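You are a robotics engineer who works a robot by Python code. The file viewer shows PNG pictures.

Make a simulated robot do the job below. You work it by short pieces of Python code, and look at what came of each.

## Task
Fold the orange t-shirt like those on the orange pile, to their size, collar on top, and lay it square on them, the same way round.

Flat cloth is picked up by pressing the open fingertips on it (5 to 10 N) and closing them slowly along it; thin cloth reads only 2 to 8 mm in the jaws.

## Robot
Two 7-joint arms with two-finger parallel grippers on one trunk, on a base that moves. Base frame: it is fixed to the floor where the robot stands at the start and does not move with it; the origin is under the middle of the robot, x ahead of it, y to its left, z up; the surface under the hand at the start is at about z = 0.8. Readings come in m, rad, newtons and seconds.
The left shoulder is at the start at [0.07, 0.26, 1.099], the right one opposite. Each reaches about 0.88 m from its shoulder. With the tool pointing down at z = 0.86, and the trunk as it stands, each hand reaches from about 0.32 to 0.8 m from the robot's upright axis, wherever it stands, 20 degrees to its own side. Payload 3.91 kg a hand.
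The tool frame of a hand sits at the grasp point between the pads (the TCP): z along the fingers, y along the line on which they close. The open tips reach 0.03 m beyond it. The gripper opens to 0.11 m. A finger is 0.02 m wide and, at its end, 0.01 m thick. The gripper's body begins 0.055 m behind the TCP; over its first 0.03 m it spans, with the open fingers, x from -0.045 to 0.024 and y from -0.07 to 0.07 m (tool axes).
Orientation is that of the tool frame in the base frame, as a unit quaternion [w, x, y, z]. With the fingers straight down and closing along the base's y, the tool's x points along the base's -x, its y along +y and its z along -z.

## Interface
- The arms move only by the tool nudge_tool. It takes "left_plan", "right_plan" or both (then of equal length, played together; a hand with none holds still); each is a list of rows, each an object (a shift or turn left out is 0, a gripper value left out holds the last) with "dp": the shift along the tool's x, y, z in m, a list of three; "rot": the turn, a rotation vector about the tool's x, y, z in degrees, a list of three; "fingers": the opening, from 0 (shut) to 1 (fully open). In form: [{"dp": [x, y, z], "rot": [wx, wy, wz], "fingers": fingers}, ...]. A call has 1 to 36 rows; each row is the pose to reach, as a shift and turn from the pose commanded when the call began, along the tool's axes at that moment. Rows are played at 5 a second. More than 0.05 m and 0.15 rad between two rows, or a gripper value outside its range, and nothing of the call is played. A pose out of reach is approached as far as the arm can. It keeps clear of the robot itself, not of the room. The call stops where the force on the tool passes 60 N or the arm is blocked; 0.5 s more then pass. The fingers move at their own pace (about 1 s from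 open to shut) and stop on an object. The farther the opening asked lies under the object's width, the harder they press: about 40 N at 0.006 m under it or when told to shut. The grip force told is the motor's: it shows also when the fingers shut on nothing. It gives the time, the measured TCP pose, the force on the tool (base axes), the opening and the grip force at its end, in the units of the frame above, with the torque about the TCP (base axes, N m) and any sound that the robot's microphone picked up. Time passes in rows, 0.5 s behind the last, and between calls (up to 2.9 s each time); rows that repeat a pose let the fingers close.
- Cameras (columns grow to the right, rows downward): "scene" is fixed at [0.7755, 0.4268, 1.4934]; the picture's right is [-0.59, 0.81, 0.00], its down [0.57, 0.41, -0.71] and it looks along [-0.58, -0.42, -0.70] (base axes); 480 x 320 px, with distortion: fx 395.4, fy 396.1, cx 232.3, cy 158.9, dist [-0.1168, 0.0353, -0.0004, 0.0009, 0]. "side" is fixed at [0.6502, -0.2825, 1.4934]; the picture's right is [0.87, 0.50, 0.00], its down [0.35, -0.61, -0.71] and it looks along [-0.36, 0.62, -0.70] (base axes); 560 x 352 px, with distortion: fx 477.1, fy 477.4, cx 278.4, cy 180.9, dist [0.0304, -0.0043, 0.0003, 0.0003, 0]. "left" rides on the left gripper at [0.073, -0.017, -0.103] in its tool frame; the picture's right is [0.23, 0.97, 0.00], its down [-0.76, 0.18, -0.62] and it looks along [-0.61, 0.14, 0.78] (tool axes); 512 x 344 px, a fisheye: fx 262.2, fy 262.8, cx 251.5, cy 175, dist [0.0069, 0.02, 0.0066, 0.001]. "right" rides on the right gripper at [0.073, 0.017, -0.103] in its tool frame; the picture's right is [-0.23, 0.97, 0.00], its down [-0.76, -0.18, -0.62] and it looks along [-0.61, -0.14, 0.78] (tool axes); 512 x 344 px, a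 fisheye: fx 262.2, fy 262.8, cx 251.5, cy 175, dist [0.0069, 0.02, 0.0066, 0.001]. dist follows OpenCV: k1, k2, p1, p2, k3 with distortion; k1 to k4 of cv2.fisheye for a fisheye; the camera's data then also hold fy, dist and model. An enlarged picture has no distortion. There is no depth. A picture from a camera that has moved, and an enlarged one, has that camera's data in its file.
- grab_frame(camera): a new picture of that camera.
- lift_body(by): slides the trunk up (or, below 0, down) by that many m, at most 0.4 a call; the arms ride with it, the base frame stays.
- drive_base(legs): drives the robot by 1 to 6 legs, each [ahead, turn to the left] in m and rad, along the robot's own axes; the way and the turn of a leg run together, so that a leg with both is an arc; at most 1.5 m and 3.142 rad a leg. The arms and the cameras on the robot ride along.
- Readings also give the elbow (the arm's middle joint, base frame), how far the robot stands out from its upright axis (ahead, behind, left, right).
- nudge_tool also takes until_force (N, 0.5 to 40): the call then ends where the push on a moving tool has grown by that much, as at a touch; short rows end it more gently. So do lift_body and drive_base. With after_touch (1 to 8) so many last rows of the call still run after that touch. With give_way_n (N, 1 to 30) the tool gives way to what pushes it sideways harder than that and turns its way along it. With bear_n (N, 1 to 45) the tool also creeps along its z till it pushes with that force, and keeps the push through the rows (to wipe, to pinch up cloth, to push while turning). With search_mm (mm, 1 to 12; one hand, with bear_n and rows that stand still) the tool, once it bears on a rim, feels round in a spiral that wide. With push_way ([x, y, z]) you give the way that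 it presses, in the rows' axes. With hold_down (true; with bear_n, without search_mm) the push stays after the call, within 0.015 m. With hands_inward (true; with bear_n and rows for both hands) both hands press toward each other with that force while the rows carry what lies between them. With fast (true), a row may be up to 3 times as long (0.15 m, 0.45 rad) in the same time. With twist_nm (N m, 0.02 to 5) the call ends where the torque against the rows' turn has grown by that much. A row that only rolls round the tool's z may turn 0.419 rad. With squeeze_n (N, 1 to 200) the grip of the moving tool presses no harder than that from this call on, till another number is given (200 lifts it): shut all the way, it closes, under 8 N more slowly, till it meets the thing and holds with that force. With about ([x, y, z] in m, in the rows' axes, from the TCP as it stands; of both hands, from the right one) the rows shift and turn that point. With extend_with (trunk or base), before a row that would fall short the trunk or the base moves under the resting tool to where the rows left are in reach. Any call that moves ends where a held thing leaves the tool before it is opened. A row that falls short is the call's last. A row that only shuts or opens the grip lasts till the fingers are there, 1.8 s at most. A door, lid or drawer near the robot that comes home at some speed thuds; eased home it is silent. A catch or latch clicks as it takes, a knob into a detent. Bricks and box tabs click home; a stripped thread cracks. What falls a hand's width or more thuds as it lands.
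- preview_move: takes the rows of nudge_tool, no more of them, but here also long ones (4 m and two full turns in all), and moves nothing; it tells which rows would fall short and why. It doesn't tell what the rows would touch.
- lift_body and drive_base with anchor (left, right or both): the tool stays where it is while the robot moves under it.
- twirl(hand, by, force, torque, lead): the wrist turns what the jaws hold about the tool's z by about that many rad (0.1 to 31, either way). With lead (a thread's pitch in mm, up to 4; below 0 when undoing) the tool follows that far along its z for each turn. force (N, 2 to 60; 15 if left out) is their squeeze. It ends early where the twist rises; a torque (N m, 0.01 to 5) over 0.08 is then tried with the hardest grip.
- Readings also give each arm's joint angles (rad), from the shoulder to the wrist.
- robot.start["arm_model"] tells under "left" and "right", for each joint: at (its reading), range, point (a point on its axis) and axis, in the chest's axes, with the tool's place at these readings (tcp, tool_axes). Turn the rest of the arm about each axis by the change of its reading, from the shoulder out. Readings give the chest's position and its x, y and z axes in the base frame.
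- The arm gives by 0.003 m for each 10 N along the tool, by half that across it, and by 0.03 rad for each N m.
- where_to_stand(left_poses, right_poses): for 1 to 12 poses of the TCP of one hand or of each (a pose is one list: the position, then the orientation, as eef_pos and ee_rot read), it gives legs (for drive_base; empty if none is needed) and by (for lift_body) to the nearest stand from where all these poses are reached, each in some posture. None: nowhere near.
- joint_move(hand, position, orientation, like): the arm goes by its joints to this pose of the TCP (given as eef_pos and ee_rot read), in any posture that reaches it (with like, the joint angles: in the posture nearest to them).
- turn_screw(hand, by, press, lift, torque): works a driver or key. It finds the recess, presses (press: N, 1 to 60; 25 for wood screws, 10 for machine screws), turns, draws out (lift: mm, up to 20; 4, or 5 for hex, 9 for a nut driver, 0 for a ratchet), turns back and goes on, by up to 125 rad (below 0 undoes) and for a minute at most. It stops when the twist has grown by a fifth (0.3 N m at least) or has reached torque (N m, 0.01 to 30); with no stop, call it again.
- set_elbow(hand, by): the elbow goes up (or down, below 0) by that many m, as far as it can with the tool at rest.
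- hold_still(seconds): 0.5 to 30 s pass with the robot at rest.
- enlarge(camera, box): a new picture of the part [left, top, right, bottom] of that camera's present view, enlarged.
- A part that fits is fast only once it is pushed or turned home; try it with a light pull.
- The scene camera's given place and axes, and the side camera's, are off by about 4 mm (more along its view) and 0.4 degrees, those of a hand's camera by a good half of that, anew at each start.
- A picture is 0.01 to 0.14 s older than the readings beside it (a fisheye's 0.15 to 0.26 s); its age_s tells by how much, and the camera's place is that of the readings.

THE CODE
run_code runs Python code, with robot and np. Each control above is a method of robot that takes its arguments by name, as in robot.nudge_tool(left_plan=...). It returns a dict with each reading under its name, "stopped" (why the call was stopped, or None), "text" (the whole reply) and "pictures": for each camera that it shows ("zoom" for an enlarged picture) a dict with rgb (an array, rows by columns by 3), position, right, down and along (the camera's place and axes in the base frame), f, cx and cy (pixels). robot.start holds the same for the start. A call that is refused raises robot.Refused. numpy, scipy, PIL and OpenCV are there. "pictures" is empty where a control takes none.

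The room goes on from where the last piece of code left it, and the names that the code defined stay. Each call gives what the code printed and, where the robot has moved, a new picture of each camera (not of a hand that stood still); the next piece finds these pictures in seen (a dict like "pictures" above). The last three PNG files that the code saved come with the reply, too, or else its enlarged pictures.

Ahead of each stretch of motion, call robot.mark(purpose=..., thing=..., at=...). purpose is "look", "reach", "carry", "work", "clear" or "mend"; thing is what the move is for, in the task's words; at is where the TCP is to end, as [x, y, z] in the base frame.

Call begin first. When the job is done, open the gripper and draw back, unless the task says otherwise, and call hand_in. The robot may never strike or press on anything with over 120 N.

Request:
begin()

```text
The code runs in /workdir/runs/start0.
clock: 0.0
left_eef_pos: [0.4767, 0.3377, 1.1236]
left_ee_rot: [0.0, 0.0, 1.0, -0.001]
left_ft_force: [0.0, 0.0, 0.0]
left_torque: [0.0, 0.0, 0.0]
left_gripper_width: 0.11
left_grasp_force: 0.1
left_joint angles: [-0.515, 2.559, 0.803, 1.747, -1.389, 0.801, 2.468]
left_elbow: [0.25, 0.45, 1.374]
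right_eef_pos: [0.3806, -0.0668, 1.0379]
right_ee_rot: [-0.001, 0.0, 1.0, 0.001]
right_ft_force: [0.0, 0.0, 0.0]
right_torque: [0.0, 0.0, 0.0]
right_gripper_width: 0.11
right_grasp_force: 0.1
right_joint angles: [2.665, 0.07, -2.244, 2.142, -0.525, 0.667, -2.66]
right_elbow: [0.261, -0.262, 1.427]
trunk travel left (down, up): [-0.609, 0.331]
robot x, y, heading: [0.0001, 0.0017, 0.0]
stands out: [0.53, 0.28, 0.53, 0.34]
chest position: [0.0002, 0.0001, 1.0989]
chest axes: [[1.0, 0.0, -0.0001], [0.0, 1.0, -0.0001], [0.0001, 0.0001, 1.0]]
at 0 s; pictures: scene, right, left, side
```

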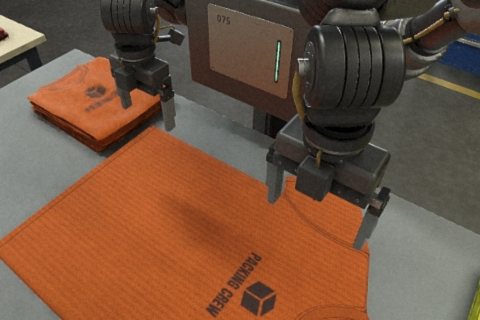

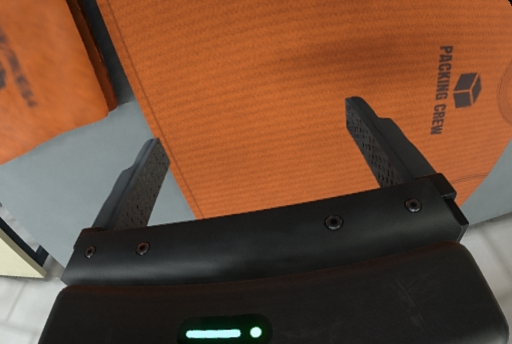

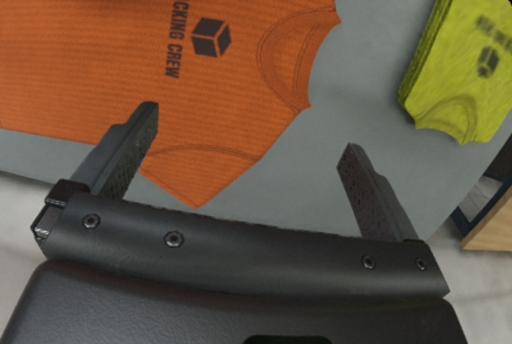

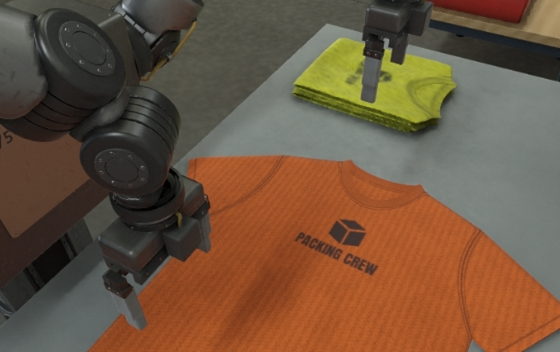

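```python
import os, json
from PIL import Image
print(robot.start.keys())
for k,v in robot.start['pictures'].items():
    print(k,{kk:(vv if kk!='rgb' else vv.shape) for kk,vv in v.items()})
print(robot.start['arm_model'])
r=robot.enlarge(camera='scene',box=[10,40,180,160])
print(r['text'])
print({kk:(vv if kk!='rgb' else vv.shape) for kk,vv in r['pictures']['zoom'].items()})
```

```text
dict_keys(['stopped', 'text', 'clock', 'left_eef_pos', 'left_ee_rot', 'left_ft_force', 'left_torque', 'left_gripper_width', 'left_grasp_force', 'left_joint angles', 'left_elbow', 'right_eef_pos', 'right_ee_rot', 'right_ft_force', 'right_torque', 'right_gripper_width', 'right_grasp_force', 'right_joint angles', 'right_elbow', 'trunk travel left (down, up)', 'robot x, y, heading', 'stands out', 'chest position', 'chest axes', 'pictures', 'arm_model'])
scene {'position': array([0.7755, 0.4268, 1.4934]), 'right': array([-0.5895,  0.8078,  0.    ]), 'down': array([ 0.5672,  0.414 , -0.712 ]), 'along': array([-0.5751, -0.4197, -0.7022]), 'f': 395.4, 'cx': 232.3, 'cy': 158.9, 'fy': 396.1, 'dist': array([-0.1168,  0.0353, -0.0004,  0.0009,  0.    ]), 'model': 'radial', 'age_s': 0.088, 'rgb': (320, 480, 3)}
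right {'position': array([ 0.3075, -0.0499,  1.1409]), 'right': array([0.2282, 0.9736, 0.0031]), 'down': array([ 0.7623, -0.1806,  0.6217]), 'along': array([ 0.6058, -0.1396, -0.7833]), 'f': 262.2, 'cx': 251.5, 'cy': 175.0, 'fy': 262.8, 'dist': array([0.0069, 0.02  , 0.0066, 0.001 ]), 'model': 'fisheye', 'age_s': 0.221, 'rgb': (344, 512, 3)}
left {'position': array([0.4031, 0.3204, 1.2264]), 'right': array([-0.2267,  0.974 , -0.001 ]), 'down': array([0.7617, 0.1779, 0.6231]), 'along': array([ 0.6071,  0.1405, -0.7822]), 'f': 262.2, 'cx': 251.5, 'cy': 175.0, 'fy': 262.8, 'dist': array([0.0069, 0.02  , 0.0066, 0.001 ]), 'model': 'fisheye', 'age_s': 0.222, 'rgb': (344, 512, 3)}
side {'position': array([ 0.6502, -0.2825,  1.4934]), 'right': array([0.8652, 0.5013, 0.    ]), 'down': array([ 0.3518, -0.6072, -0.7124]), 'along': array([-0.3571,  0.6164, -0.7018]), 'f': 477.1, 'cx': 278.4, 'cy': 180.9, 'fy': 477.4, 'dist': array([ 0.0304, -0.0043,  0.0003,  0.0003,  0.    ]), 'model': 'radial', 'age_s': 0.07, 'rgb': (352, 560, 3)}
{'left': {'at': [-0.514, 2.55935, 0.80372, 1.74655, -1.38963, 0.80023, 2.46807], 'range': [[-1.15192, 2.96706], [-0.40143, 2.56563], [-2.56563, 2.56563], [0.03491, 2.51327], [-1.46608, 1.46608], [-2.00713, 2.00713], [-3.00197, 3.00197]], 'point': [[0.0699, 0.1877, 0.0001], [0.0699, 0.26, 0.0001], [0.1165, 0.3224, 0.0827], [0.25, 0.4494, 0.2755], [0.4328, 0.3032, 0.269], [0.4763, 0.3378, 0.2149], [0.4763, 0.3377, 0.1599]], 'axis': [[0.0, -1.0, -0.0001], [0.8708, 0.0001, -0.4916], [-0.4106, -0.5497, -0.7275], [0.4393, 0.5798, -0.6862], [-0.544, -0.4361, -0.7168], [-0.624, 0.7814, -0.0019], [-0.0004, 0.0021, 1.0]], 'slides': [False, False, False, False, False, False, False], 'tcp': [0.4764, 0.3374, 0.0249], 'tool_axes': [[-1.0, -0.0004, -0.0004], [-0.0004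, 1.0, -0.0021], [0.0004, -0.0021, -1.0]]}, 'right': {'at': [2.66599, 0.06894, -2.24362, 2.14082, -0.52534, 0.66706, -2.65918], 'range': [[-1.15192, 2.96706], [-0.40143, 2.56563], [-2.56563, 2.56563], [0.03491, 2.51327], [-1.46608, 1.46608], [-2.00713, 2.00713], [-3.00197, 3.00197]], 'point': [[0.0699, -0.1879, 0.0001], [0.0699, -0.2603, 0.0], [0.1217, -0.2681, 0.1007], [0.2606, -0.2622, 0.3283], [0.3381, -0.0899, 0.1901], [0.3805, -0.0675, 0.1291], [0.3805, -0.0674, 0.0741]], 'axis': [[0.0, -1.0, -0.0001], [0.8891, 0.0001, -0.4578], [0.4567, -0.069, 0.8869], [-0.6756, 0.6217, 0.3963], [0.6968, 0.3629, 0.6187], [-0.4638, 0.886, 0.0026], [-0.0012, 0.0023, -1.0]], 'slides': [False, False, False, False, False, False, False], 'tcp': [0.3803, -0.067, -0.0609], 'tool_axes': [[-1.0, 0.0001, 0.0012], [0.0001, 1.0, 0.0023], [-0.0012, 0.0023, -1.0]]}}
2.55 times; it has an f, cx and cy of its own
{'position': array([0.7755, 0.4268, 1.4934]), 'right': array([-0.5895,  0.8078,  0.    ]), 'down': array([ 0.5672,  0.414 , -0.712 ]), 'along': array([-0.5751, -0.4197, -0.7022]), 'f': 1007.4, 'cx': 603.7, 'cy': 316.8, 'age_s': 0.088, 'rgb': (320, 480, 3)}
at 0 s; pictures: 002_zoom.png
```

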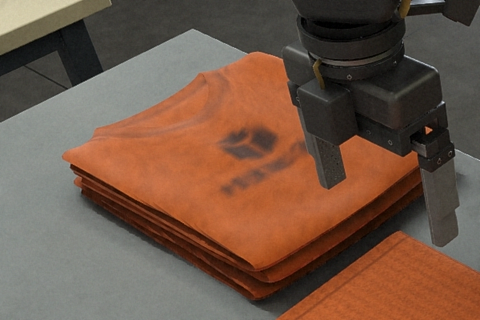

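```python
import cv2
def camR(c):
    R=np.array([c['right'],c['down'],c['along']],float)
    u,s,vt=np.linalg.svd(R); return u@vt
def proj(c,P):
    P=np.asarray(P,float); sh=P.shape[:-1]; P=P.reshape(-1,3)
    Q=(P-np.array(c['position']))@camR(c).T
    z=np.where(Q[:,2]>1e-3,Q[:,2],1e-3)
    x=Q[:,0]/z; y=Q[:,1]/z
    m=c.get('model'); f=c['f']; fy=c.get('fy',f)
    bad=Q[:,2]<=1e-3
    if m=='radial':
        k1,k2,p1,p2,k3=c['dist']; r2=x*x+y*y
        d=1+k1*r2+k2*r2**2+k3*r2**3
        bad|=r2>1.2
        x,y=x*d+2*p1*x*y+p2*(r2+2*x*x), y*d+p1*(r2+2*y*y)+2*p2*x*y
    elif m=='fisheye':
        k=c['dist']; r=np.hypot(x,y); t=np.arctan(r)
        td=t*(1+k[0]*t**2+k[1]*t**4+k[2]*t**6+k[3]*t**8)
        s=np.where(r>1e-9,td/np.maximum(r,1e-9),1); x=x*s;y=y*s
    uv=np.stack([f*x+c['cx'],fy*y+c['cy']],-1); uv[bad]=-1e4
    return uv.reshape(sh+(2,))
def ray(c,uv):
    uv=np.asarray(uv,float).reshape(-1,1,2); f=c['f']; fy=c.get('fy',f)
    K=np.array([[f,0,c['cx']],[0,fy,c['cy']],[0,0,1]],float); m=c.get('model')
    if m=='radial': n=cv2.undistortPoints(uv,K,np.array(c['dist'],float))
    elif m=='fisheye': n=cv2.fisheye.undistortPoints(uv,K,np.array(c['dist'],float))
    else: n=cv2.undistortPoints(uv,K,None)
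    n=n.reshape(-1,2); d=np.c_[n,np.ones(len(n))]@camR(c)
    return d/np.linalg.norm(d,axis=1,keepdims=True)
def unproj(c,uv,z=0.8):
    d=ray(c,uv); p=np.array(c['position']); t=(z-p[2])/d[:,2]
    return (p+d*t[:,None]).squeeze()
def tri(obs):
    A=np.zeros((3,3));b=np.zeros(3);L=[]
    for c,uv in obs:
        d=ray(c,uv)[0];M=np.eye(3)-np.outer(d,d);A+=M;b+=M@c['position'];L.append((M,np.array(c['position'])))
    X=np.linalg.solve(A,b); return X,[round(float(np.linalg.norm(M@(X-p))),4) for M,p in L]
def ortho(c,z=0.8,xr=(0.1,1.0),yr=(-0.7,0.9),res=0.0015,grid=0.1):
    # up = +x, left = +y
    xs=np.arange(xr[1],xr[0],-res); ys=np.arange(yr[1],yr[0],-res)
    X,Y=np.meshgrid(xs,ys,indexing='ij')
    uv=proj(c,np.stack([X,Y,np.full_like(X,z)],-1)).astype(np.float32)
    im=cv2.remap(np.ascontiguousarray(c['rgb']),uv[...,0],uv[...,1],cv2.INTER_CUBIC,borderMode=cv2.BORDER_CONSTANT)
    if grid: im=gridon(im,xr,yr,res,grid)
    return im
def gridon(im,xr,yr,res,grid):
    o=im.copy()
    for x in np.arange(np.ceil(xr[0]/grid)*grid,xr[1],grid):
        r=int(round((xr[1]-x)/res)); cv2.line(o,(0,r),(im.shape[1],r),(0,255,255),1)
    for y in np.arange(np.ceil(yr[0]/grid)*grid,yr[1],grid):
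        cc=int(round((yr[1]-y)/res)); cv2.line(o,(cc,0),(cc,im.shape[0]),(0,255,255),1)
    im=cv2.addWeighted(o,0.3,im,0.7,0)
    for x in np.arange(np.ceil(xr[0]/grid)*grid,xr[1],grid):
        r=int(round((xr[1]-x)/res)); cv2.putText(im,'%.2f'%x,(2,r-2),cv2.FONT_HERSHEY_SIMPLEX,0.35,(255,255,255),1)
    for y in np.arange(np.ceil(yr[0]/grid)*grid,yr[1],grid):
        cc=int(round((yr[1]-y)/res)); cv2.putText(im,'%.2f'%y,(cc+2,10),cv2.FONT_HERSHEY_SIMPLEX,0.35,(255,255,255),1)
    return im
def save(n,im): Image.fromarray(im).save(n)
S0=robot.start['pictures']
save('o1.png',np.vstack([ortho(S0['scene'],res=0.002),ortho(S0['side'],res=0.002)]))
save('o2.png',np.vstack([ortho(S0['left'],res=0.002),ortho(S0['right'],res=0.002)]))
```

```text
at 0 s; pictures: o1.png, o2.png
```

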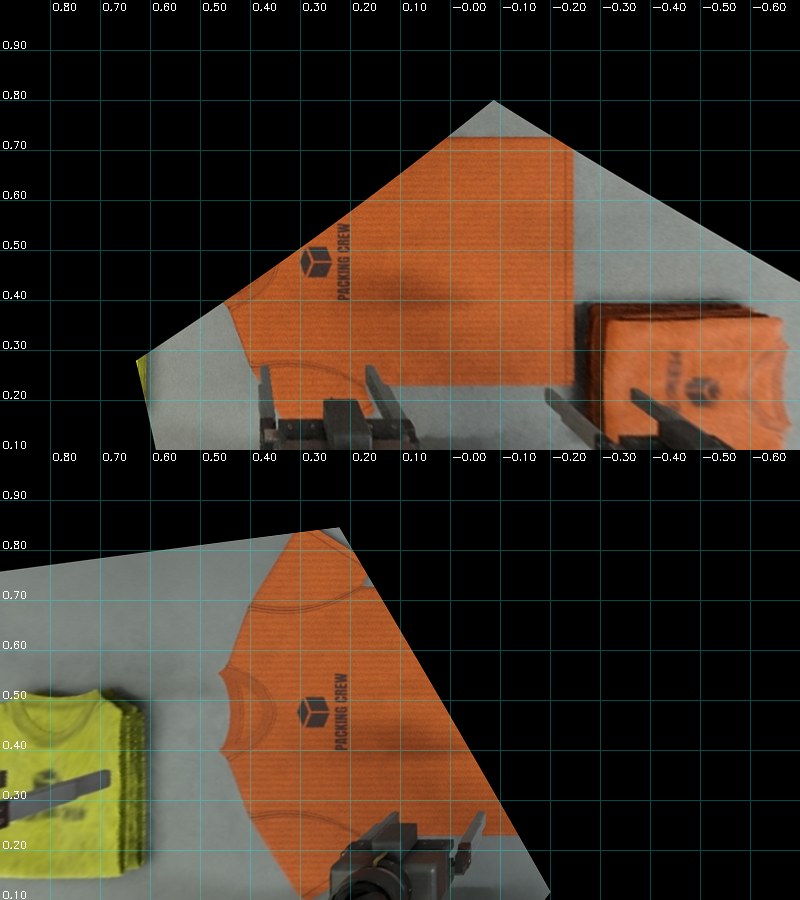

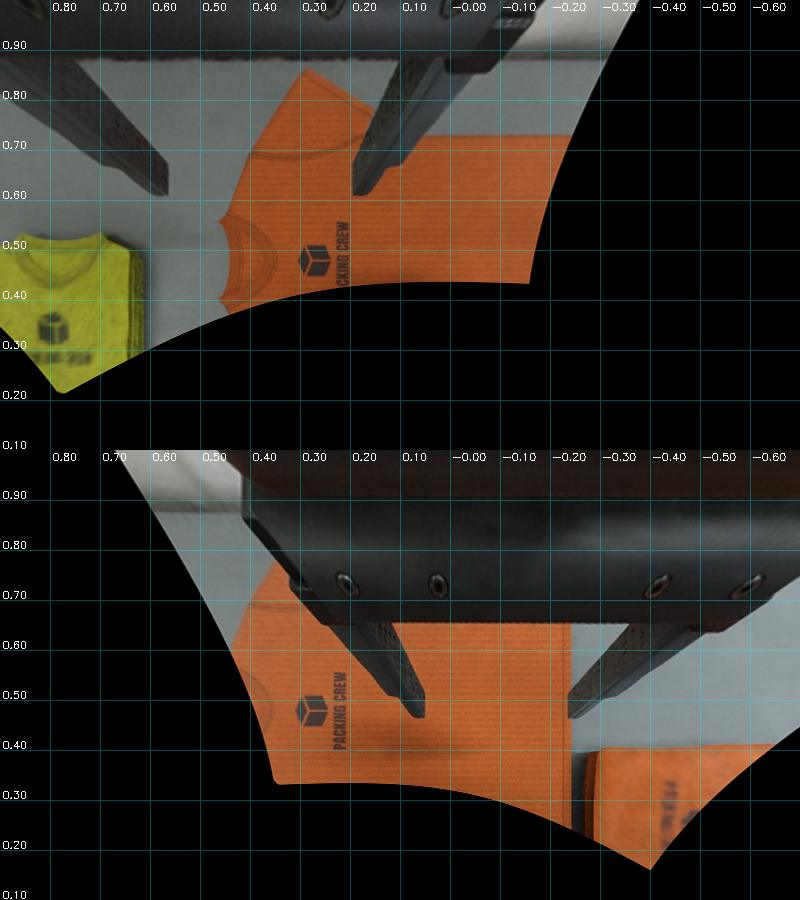

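```python
Z={}
for n,cam,box in [('a','scene',[20,70,100,125]),('b','scene',[60,105,140,160]),('c','scene',[60,45,170,120])]:
    Z[n]=robot.enlarge(camera=cam,box=box)['pictures']['zoom']
for n in 'abc':
    save('z%s.png'%n,cv2.resize(Z[n]['rgb'],None,fx=2,fy=2,interpolation=cv2.INTER_CUBIC))
```

```text
at 0 s; pictures: za.png, zb.png, zc.png
```

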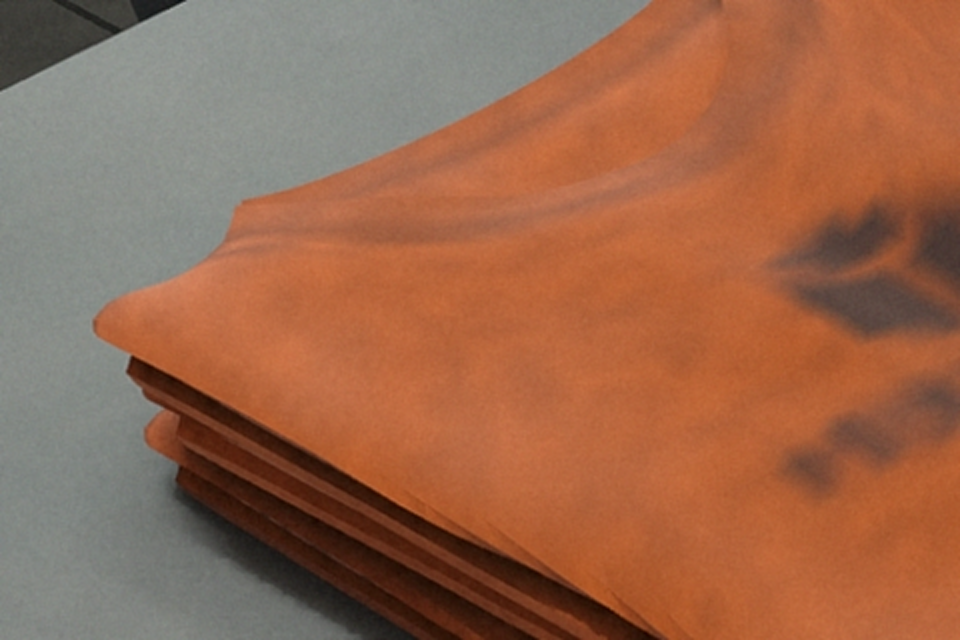

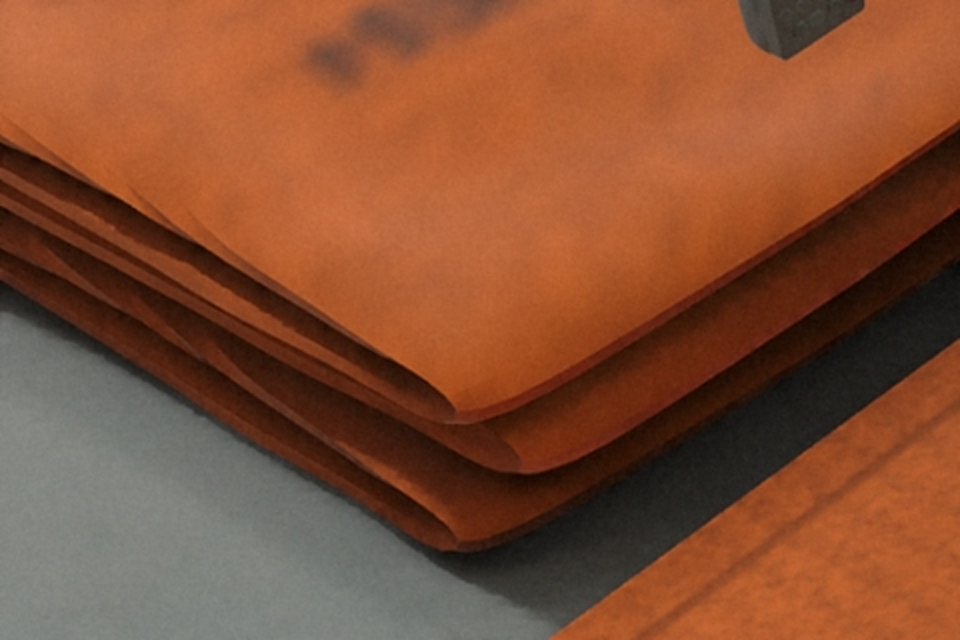

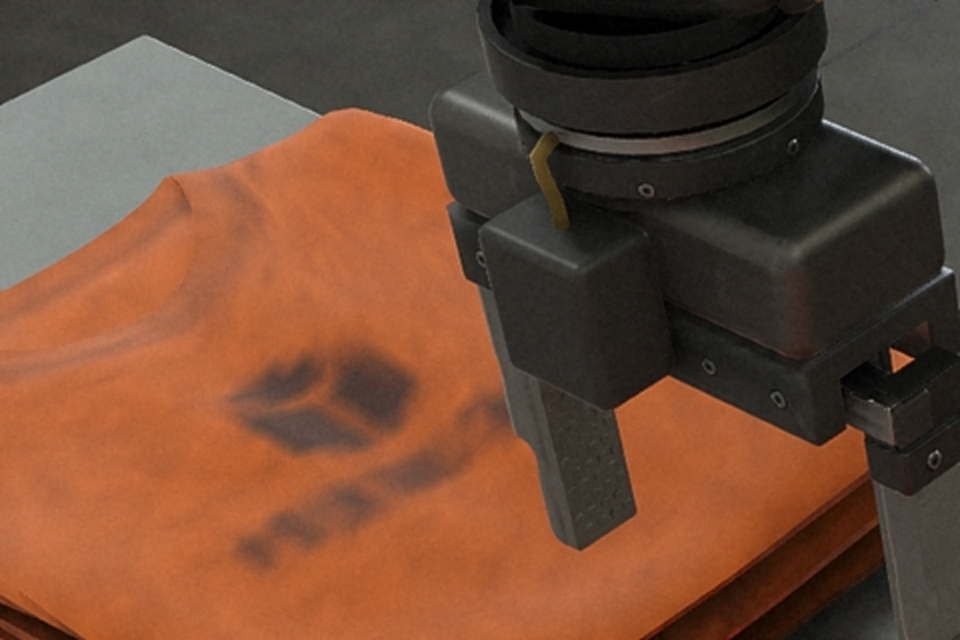

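```python
for n,cam,box in [('d','right',[0,0,200,180]),('e','side',[280,20,470,145]),('f','left',[380,0,512,160])]:
    Z[n]=robot.enlarge(camera=cam,box=box)['pictures']['zoom']
for n in 'def':
    save('z%s.png'%n,cv2.resize(Z[n]['rgb'],None,fx=2,fy=2,interpolation=cv2.INTER_CUBIC))
```

```text
at 0 s; pictures: zd.png, ze.png, zf.png
```

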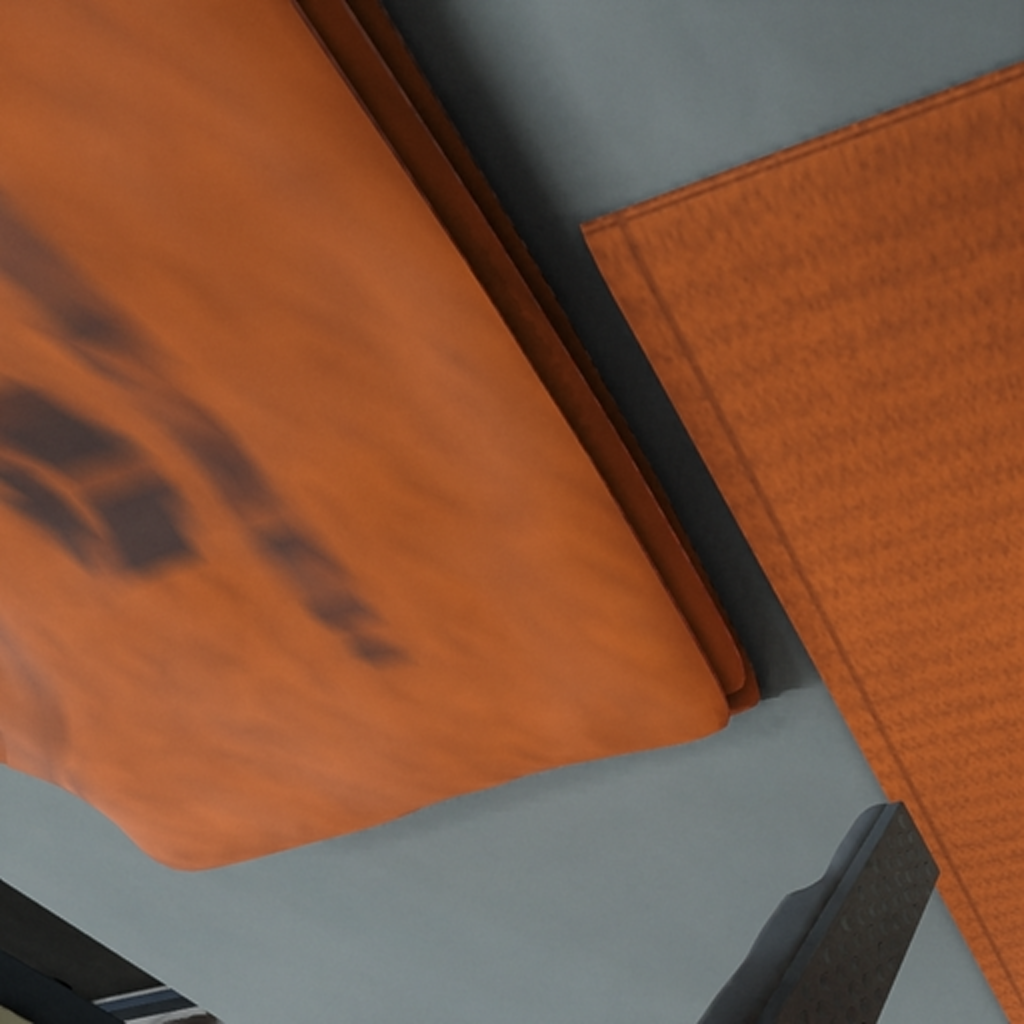

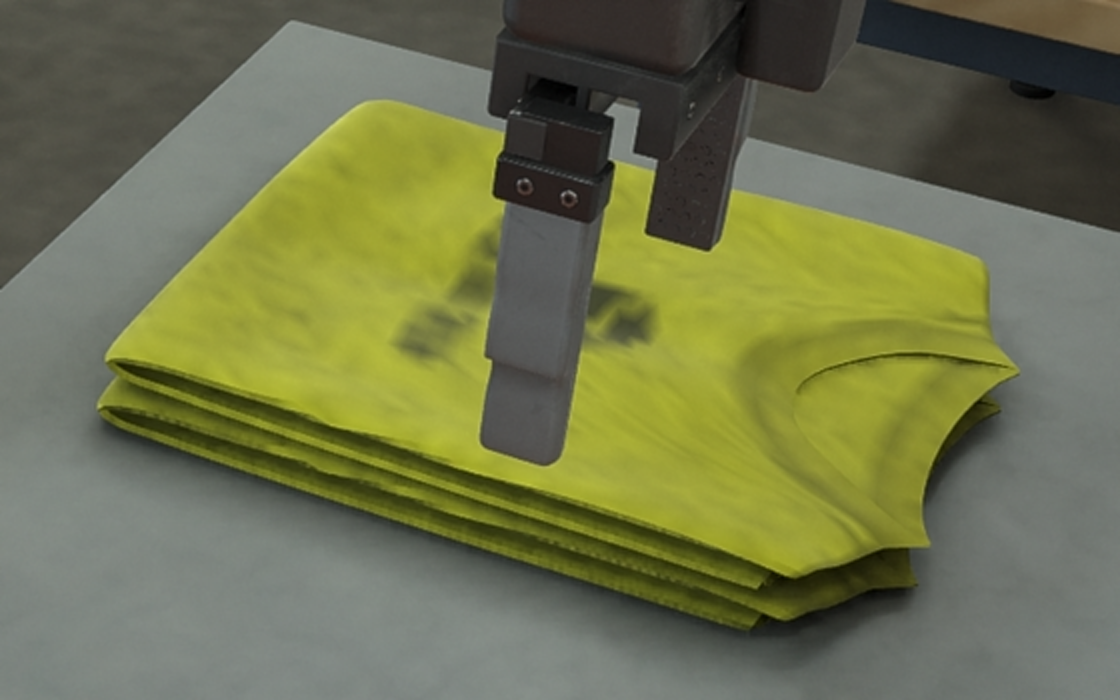

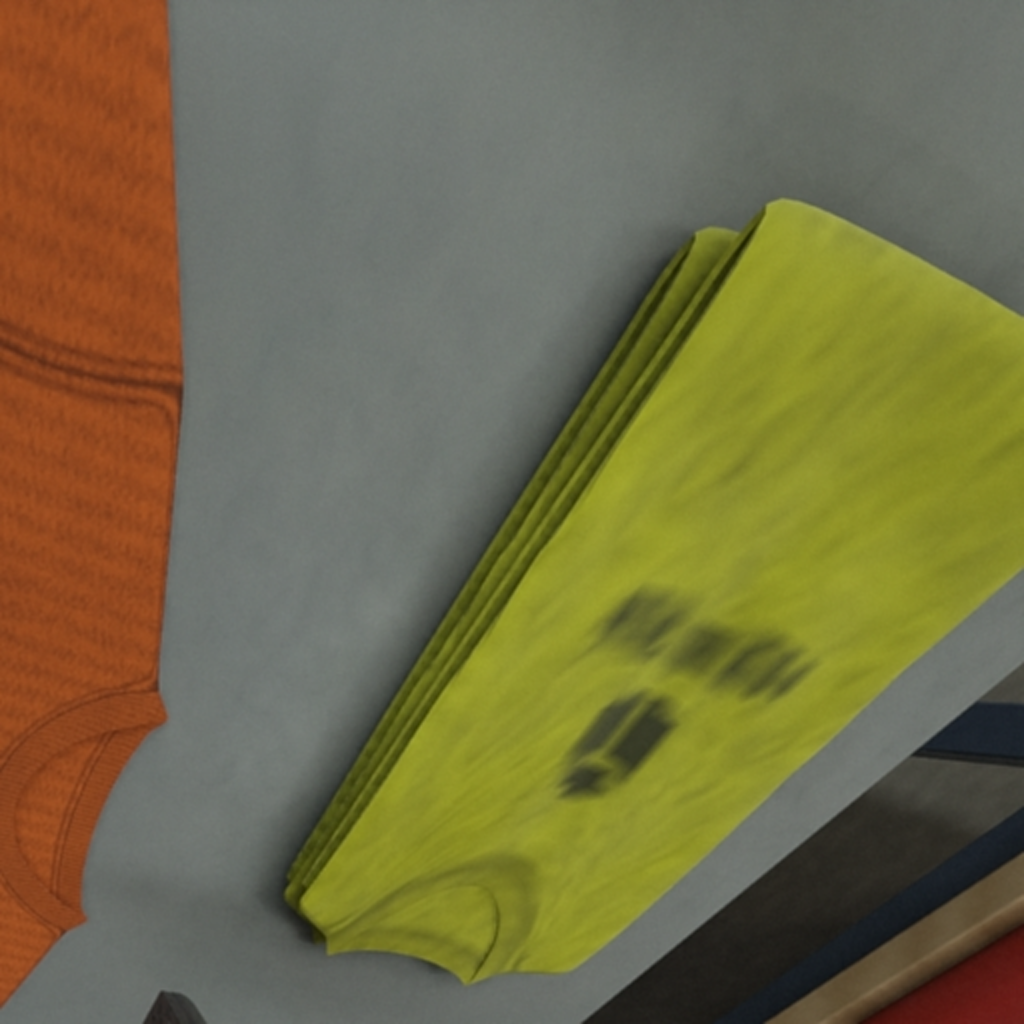

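```python
def h(u,v): return ((u+.5)/2-.5,(v+.5)/2-.5)
print('top corner',tri([(Z['b'],h(462,412)),(Z['d'],h(728,722))]))
print('2nd',tri([(Z['b'],h(525,468)),(Z['d'],h(742,688))]))
print('3rd',tri([(Z['b'],h(455,547)),(Z['d'],h(760,700))]))
print('shoulder',tri([(Z['a'],h(96,325)),(Z['d'],h(180,868))]))
print('hem corner',tri([(S0['scene'],(153,125.5)),(Z['d'],h(582,226))]))
for z in (0.84,0.85):
    print(z,unproj(Z['c'],[h(350,108),h(172,177)],z),unproj(Z['a'],[h(96,325),h(238,203)],z),unproj(Z['b'],[h(462,412)],z))
Z['g']=robot.enlarge(camera='scene',box=[10,40,180,160])['pictures']['zoom']
save('o1.png',np.hstack([ortho(Z['g'],z=0.85,xr=(0.0,0.5),yr=(-0.75,-0.2),res=0.001,grid=0.05),ortho(Z['d'],z=0.85,xr=(0.0,0.5),yr=(-0.75,-0.2),res=0.001,grid=0.05)]))
save('o2.png',np.hstack([ortho(S0['scene'],z=0.80,xr=(-0.1,1.0),yr=(-1.0,1.1),res=0.002)]))
save('o3.png',np.hstack([ortho(S0['side'],z=0.80,xr=(-0.1,1.0),yr=(-1.0,1.1),res=0.002)]))
```

```text
top corner (array([ 0.39009502, -0.26604433,  0.84756389]), [0.001, 0.001])
2nd (array([ 0.38217564, -0.26334293,  0.82769047]), [0.0, 0.0])
3rd (array([ 0.3957462 , -0.27551818,  0.80589624]), [0.002, 0.002])
shoulder (array([ 0.39465752, -0.57753635,  0.84966453]), [0.0002, 0.0002])
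hem corner (array([ 0.22967862, -0.24052882,  0.79906554]), [0.0009, 0.0009])
0.84 [[ 0.11351439 -0.59786374  0.84      ]
 [ 0.18758718 -0.61245059  0.84      ]] [[ 0.38879126 -0.59303644  0.84      ]
 [ 0.33514001 -0.61177968  0.84      ]] [ 0.38549469 -0.27563018  0.84      ]
0.85 [[ 0.12364579 -0.58218171  0.85      ]
 [ 0.19658493 -0.59654532  0.85      ]] [[ 0.39470967 -0.57742829  0.85      ]
 [ 0.34187953 -0.59588468  0.85      ]] [ 0.39146355 -0.2648798   0.85      ]
at 0 s; pictures: o1.png, o2.png, o3.png
```

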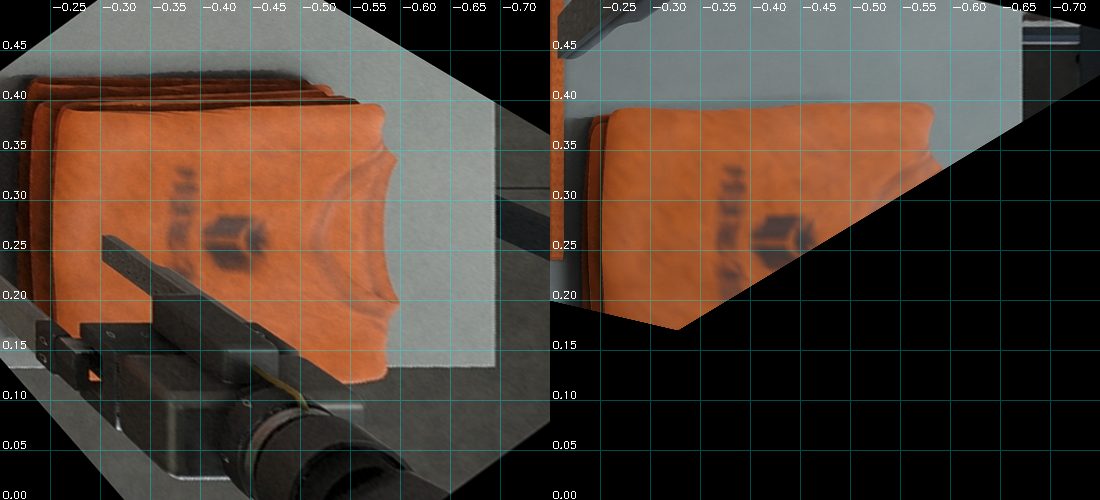

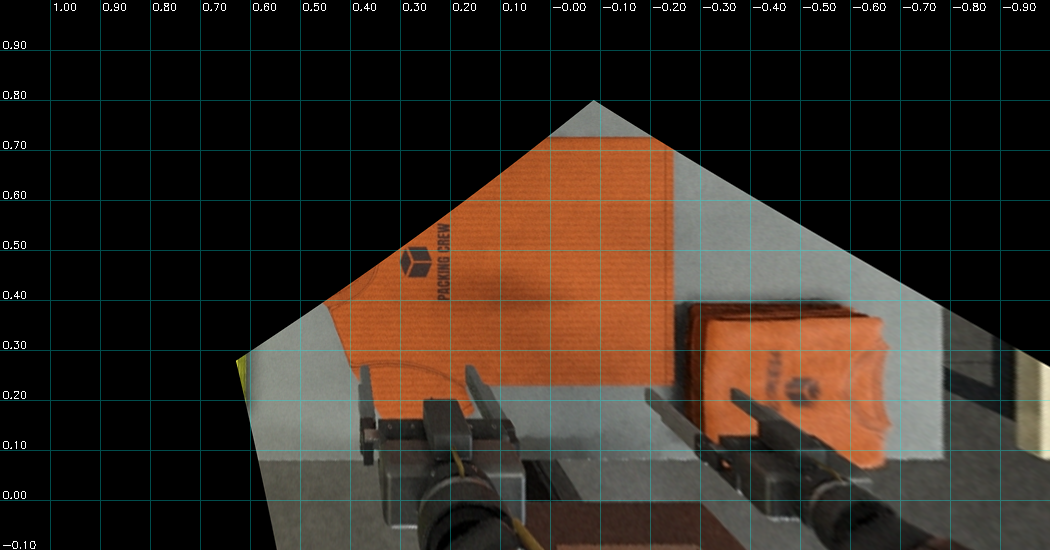

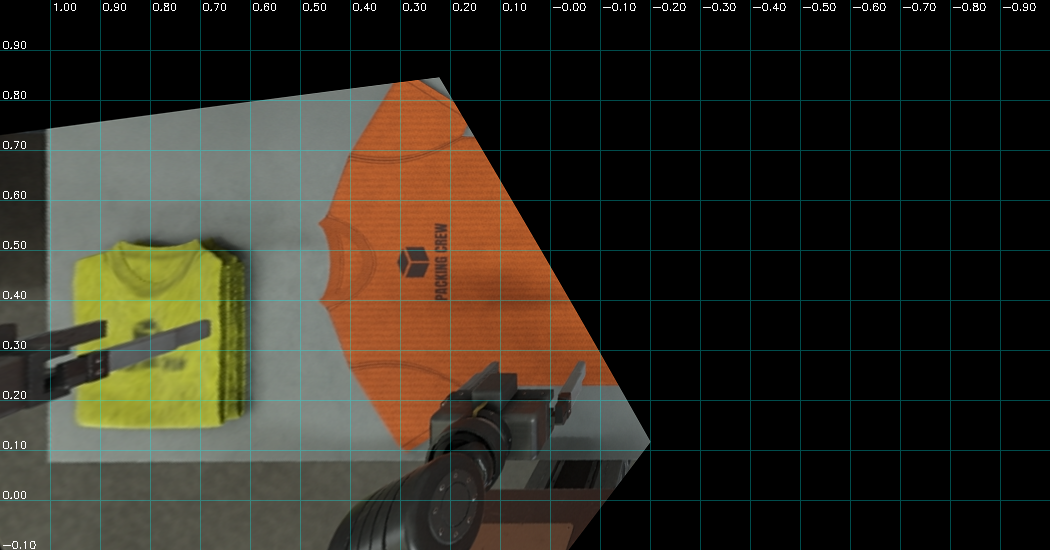

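```python
for n,cam,box in [('h','side',[320,145,440,220]),('i','side',[440,215,560,352]),('j','side',[180,140,300,230])]:
    Z[n]=robot.enlarge(camera=cam,box=box)['pictures']['zoom']
for n in 'hij':
    save('z%s.png'%n,cv2.resize(Z[n]['rgb'],None,fx=2,fy=2,interpolation=cv2.INTER_CUBIC))
```

```text
at 0 s; pictures: zh.png, zi.png, zj.png
```

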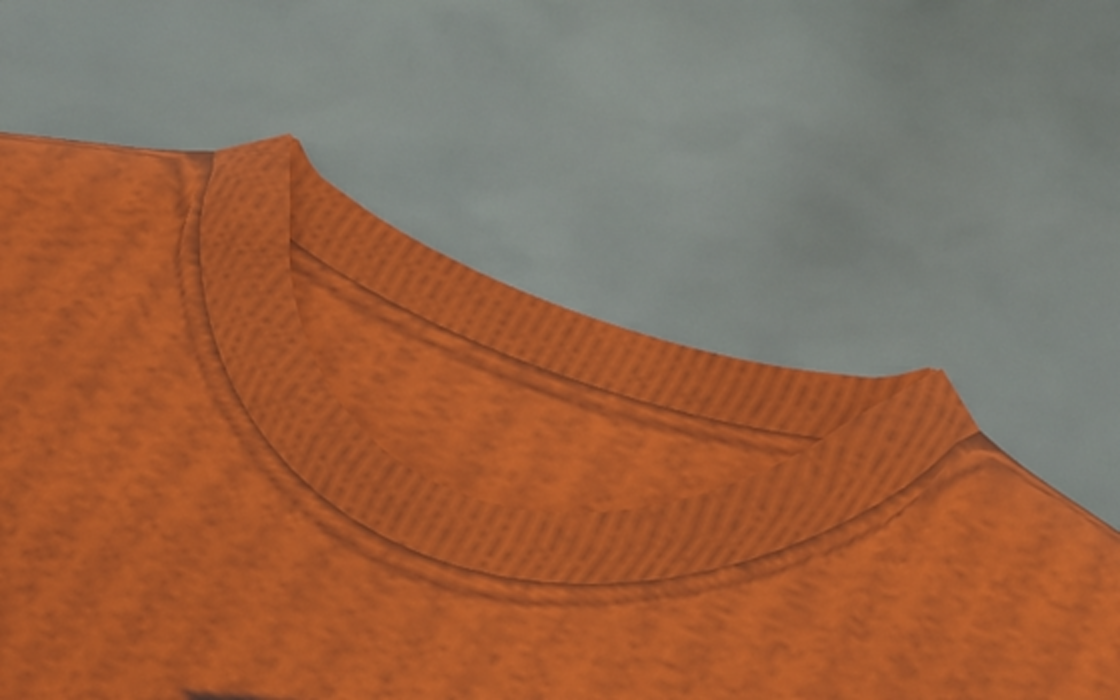

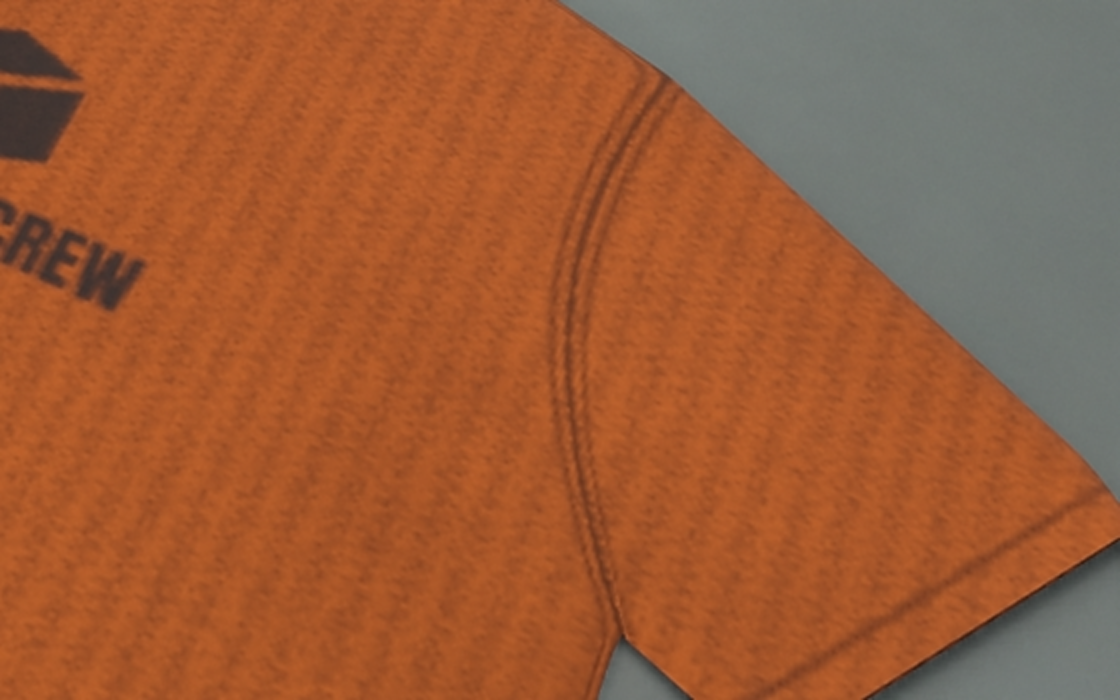

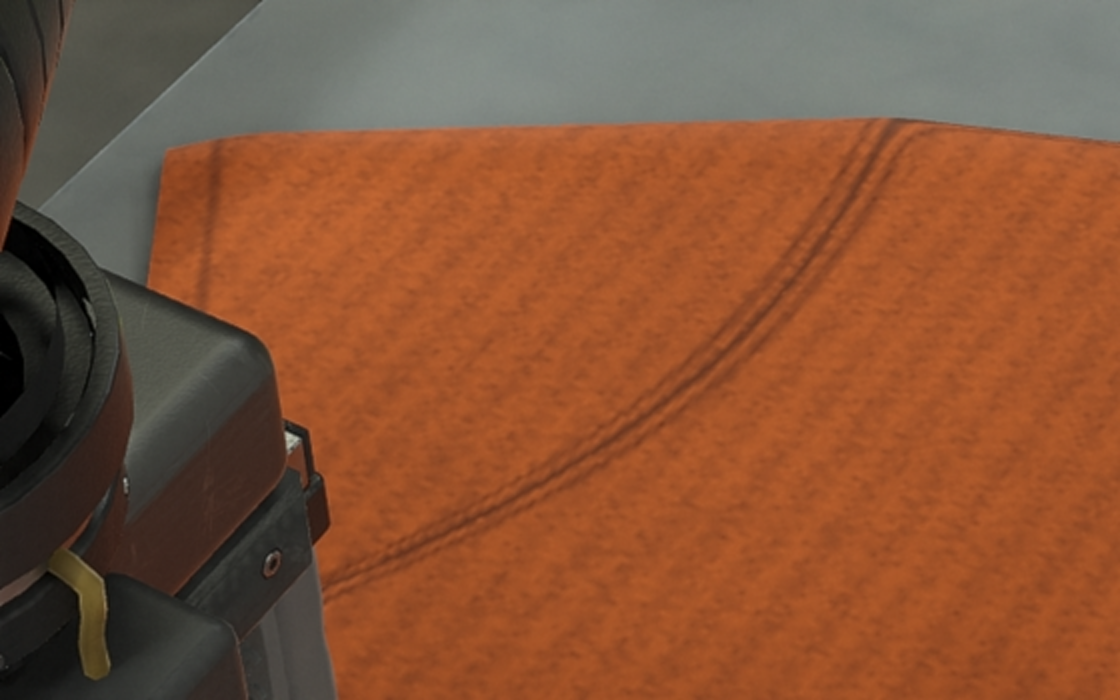

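```python
import time
print(os.cpu_count())
from scipy.spatial.transform import Rotation as Rot, Slerp
from scipy.optimize import least_squares
from scipy.interpolate import PchipInterpolator, CubicSpline
AM=robot.start['arm_model']
def q2R(q): return Rot.from_quat([q[1],q[2],q[3],q[0]]).as_matrix()
def R2q(R):
    q=Rot.from_matrix(R).as_quat(); return [float(q[3]),float(q[0]),float(q[1]),float(q[2])]
def rod(a,t):
    K=np.array([[0,-a[2],a[1]],[a[2],0,-a[0]],[-a[1],a[0],0]]); return np.eye(3)+np.sin(t)*K+(1-np.cos(t))*K@K
def fk(hand,q,pts=False):
    m=AM[hand]; R=np.eye(3); t=np.zeros(3); P=[]
    for i in range(7):
        a=np.array(m['axis'][i]);a=a/np.linalg.norm(a);p=np.array(m['point'][i])
        P.append(R@p+t)
        Ri=rod(a,q[i]-m['at'][i]); t=R@(p-Ri@p)+t; R=R@Ri
    T=R@np.array(m['tcp'])+t; A=R@np.array(m['tool_axes']).T
    return (T,A,np.array(P)) if pts else (T,A)
for hnd in ('left','right'):
    P=np.array(AM[hnd]['point']); print(hnd,np.linalg.norm(np.diff(P,axis=0),axis=1).round(3), np.linalg.norm(P[3]-P[1]), np.linalg.norm(P[5]-P[3]))
    print(fk(hnd,robot.start[hnd+'_joint angles']))
save('o1.png',ortho(S0['side'],z=0.801,xr=(0.05,0.9),yr=(0.05,0.55),res=0.001,grid=0.05))
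save('o2.png',ortho(S0['scene'],z=0.801,xr=(0.05,0.9),yr=(-0.3,0.55),res=0.001,grid=0.05))
save('o3.png',ortho(S0['left'],z=0.801,xr=(0.3,0.95),yr=(-0.3,0.55),res=0.001,grid=0.05))
```

```text
2
left [0.072 0.114 0.267 0.234 0.078 0.055] 0.3796755588657242 0.2594968400578319
(array([0.47624837, 0.33746806, 0.02425134]), array([[-9.99998871e-01, -2.69250830e-04, -1.58390744e-03],
       [-2.64080249e-04,  9.99998510e-01, -2.73495092e-03],
       [ 1.58379219e-03, -2.73436778e-03, -9.99997291e-01]]))
right [0.072 0.114 0.267 0.234 0.078 0.055] 0.37967221388982364 0.30325688780306376
(array([ 0.37999379, -0.0673889 , -0.06130984]), array([[-9.99996004e-01, -5.71324764e-04, -3.02011628e-03],
       [-5.76226337e-04,  9.99999264e-01,  2.53702923e-03],
       [ 3.01842563e-03,  2.53888403e-03, -9.99995586e-01]]))
at 0 s; pictures: o1.png, o2.png, o3.png
```

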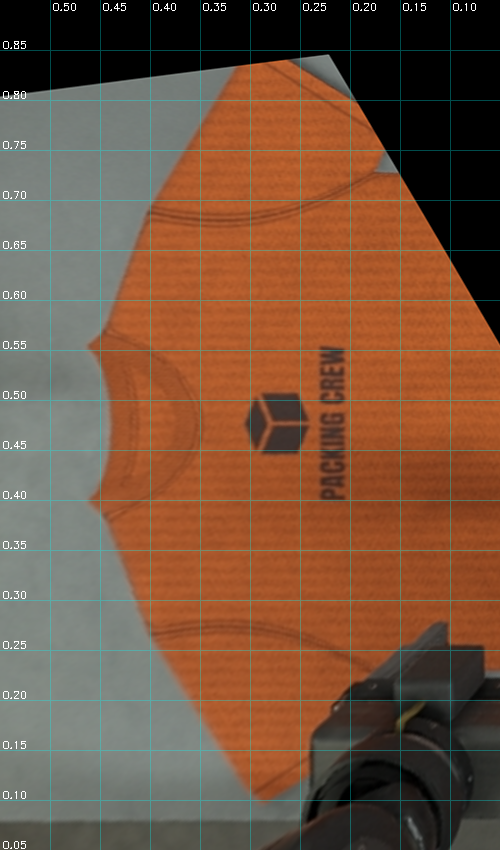

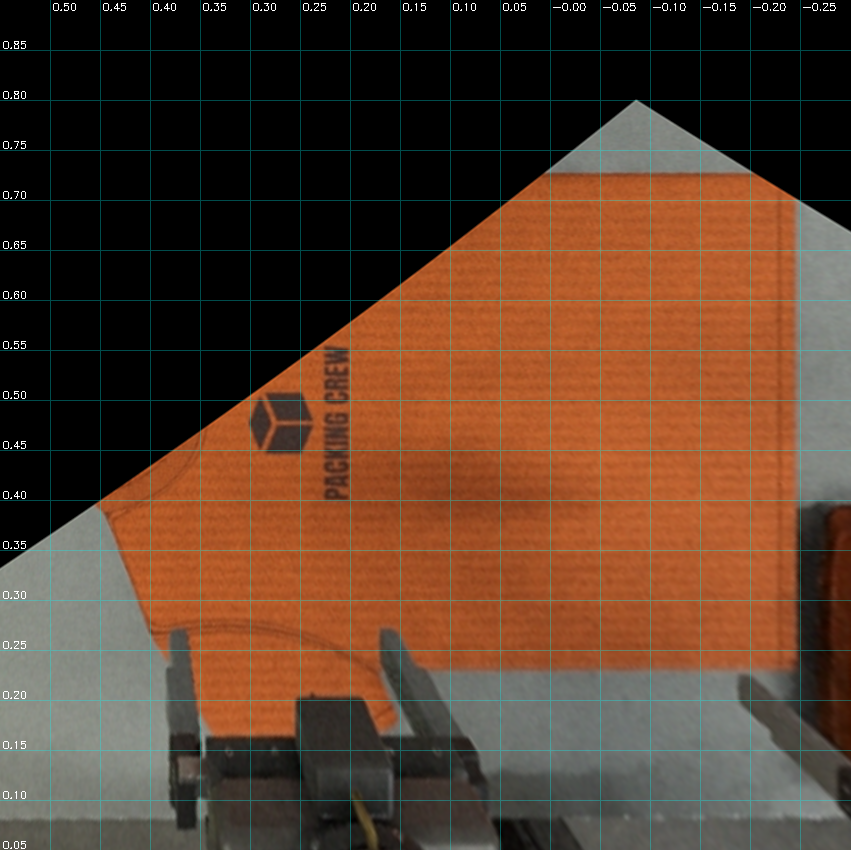

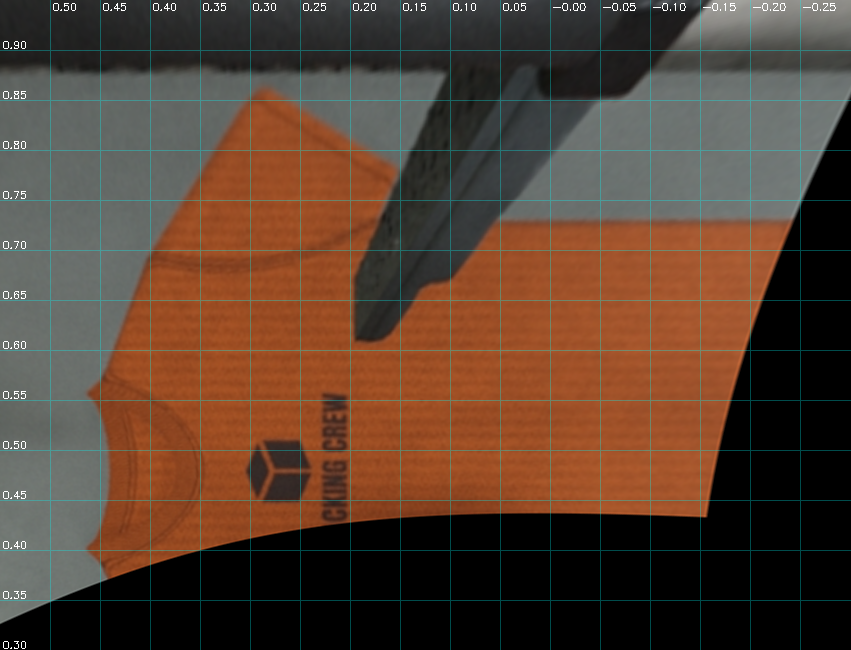

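```python
R0=np.diag([-1.,1,-1])
def ori(yaw=0,fx=0,fy=0):
    # yaw about base z (deg); then lean so that the fingers point toward +x by fx, toward +y by fy (deg)
    return Rot.from_rotvec(np.radians([fy,-fx,0])).as_matrix()@Rot.from_euler('z',yaw,degrees=True).as_matrix()@R0
ST={'r':robot.start}
def upd(r):
    if 'left_eef_pos' in r: ST['r']=r
    return r
def pose(hand):
    r=ST['r']; return np.array(r[hand+'_eef_pos'],float),q2R(r[hand+'_ee_rot'])
def row(hand,p,R,f=None,base=None):
    p0,Ra=base if base is not None else pose(hand)
    d={'dp':[float(v) for v in Ra.T@(np.array(p)-p0)],'rot':[float(v) for v in np.degrees(Rot.from_matrix(Ra.T@R).as_rotvec())]}
    if f is not None: d['fingers']=float(np.clip(f,0,1))
    return d
def prev(L=None,Rr=None):
    kw={}
    if L: kw['left_plan']=[row('left',*w) for w in L]
    if Rr: kw['right_plan']=[row('right',*w) for w in Rr]
    return robot.preview_move(**kw)
def ik(hand,p,R,q0,base=(0,0,0),zc=1.099,w=0.01):
    Rb=Rot.from_euler('z',base[2],degrees=True).as_matrix()
    pl=Rb.T@(np.array(p)-[base[0],base[1],zc]); Rl=Rb.T@R
    rg=np.array(AM[hand]['range']); q0=np.clip(q0,rg[:,0]+.021,rg[:,1]-.021)
    def f(q):
        T,A=fk(hand,q); return np.r_[T-pl,0.2*Rot.from_matrix(A@Rl.T).as_rotvec(),w*(q-q0)]
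    s=least_squares(f,q0,bounds=(rg[:,0]+.02,rg[:,1]-.02),xtol=1e-5,ftol=1e-6)
    e=f(s.x); return s.x,np.linalg.norm(e[:3]),np.degrees(np.linalg.norm(e[3:6])/0.2)
for yl in (-90,90):
  for yr in (-90,90):
    L=[([0.618,0.41,0.86],ori(yl)),([0.618,0.41,0.83],ori(yl)),([0.66,0.45,1.1],ori(yl,20)),([0.76,0.45,1.37],ori(yl,45)),([0.5,0.45,1.1],ori(yl,45)),([0.25,0.45,0.84],ori(yl,30))]
    Rr=[([p[0],p[1]-0.635,p[2]],ori(yr,f)) for (p,_),f in zip(L,(0,0,20,45,45,30))]
    if yl==yr: print(yl,yr,prev(L,Rr)['text'])
```

```text
-90 -90 left hand would fall short: row 1, 2, 4, 5, 6 (row 1: joint 1, 2 at its end (1 is at the shoulder); short by 0.011 m and 0.052 rad; the last pose is in reach with the trunk moved by 0.1 m; with extend_with the robot looks for a place from which the rows are in reach)
right hand would fall short: row 4, 6 (row 4: joint 3 at its end (1 is at the shoulder); short by 0.085 m and 0.14 rad; the last pose is in reach with the trunk moved by 0.2 m; with extend_with the robot looks for a place from which the rows are in reach)
90 90 left hand would fall short: row 1, 2, 3, 4, 5, 6 (row 1: joint 5, 7 at its end (1 is at the shoulder); short by 0.183 m and 0.942 rad; the last pose is in reach with the trunk moved by 0.1 m; with extend_with the robot looks for a place from which the rows are in reach)
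right hand would fall short: row 1, 2, 3, 4, 5, 6 (row 1: joint 3, 7 at its end (1 is at the shoulder); short by 0.279 m and 1.309 rad; the last pose is in reach with the trunk moved by 0.2 m; with extend_with the robot looks for a place from which the rows are in reach)
at 0 s; pictures: scene, side
```

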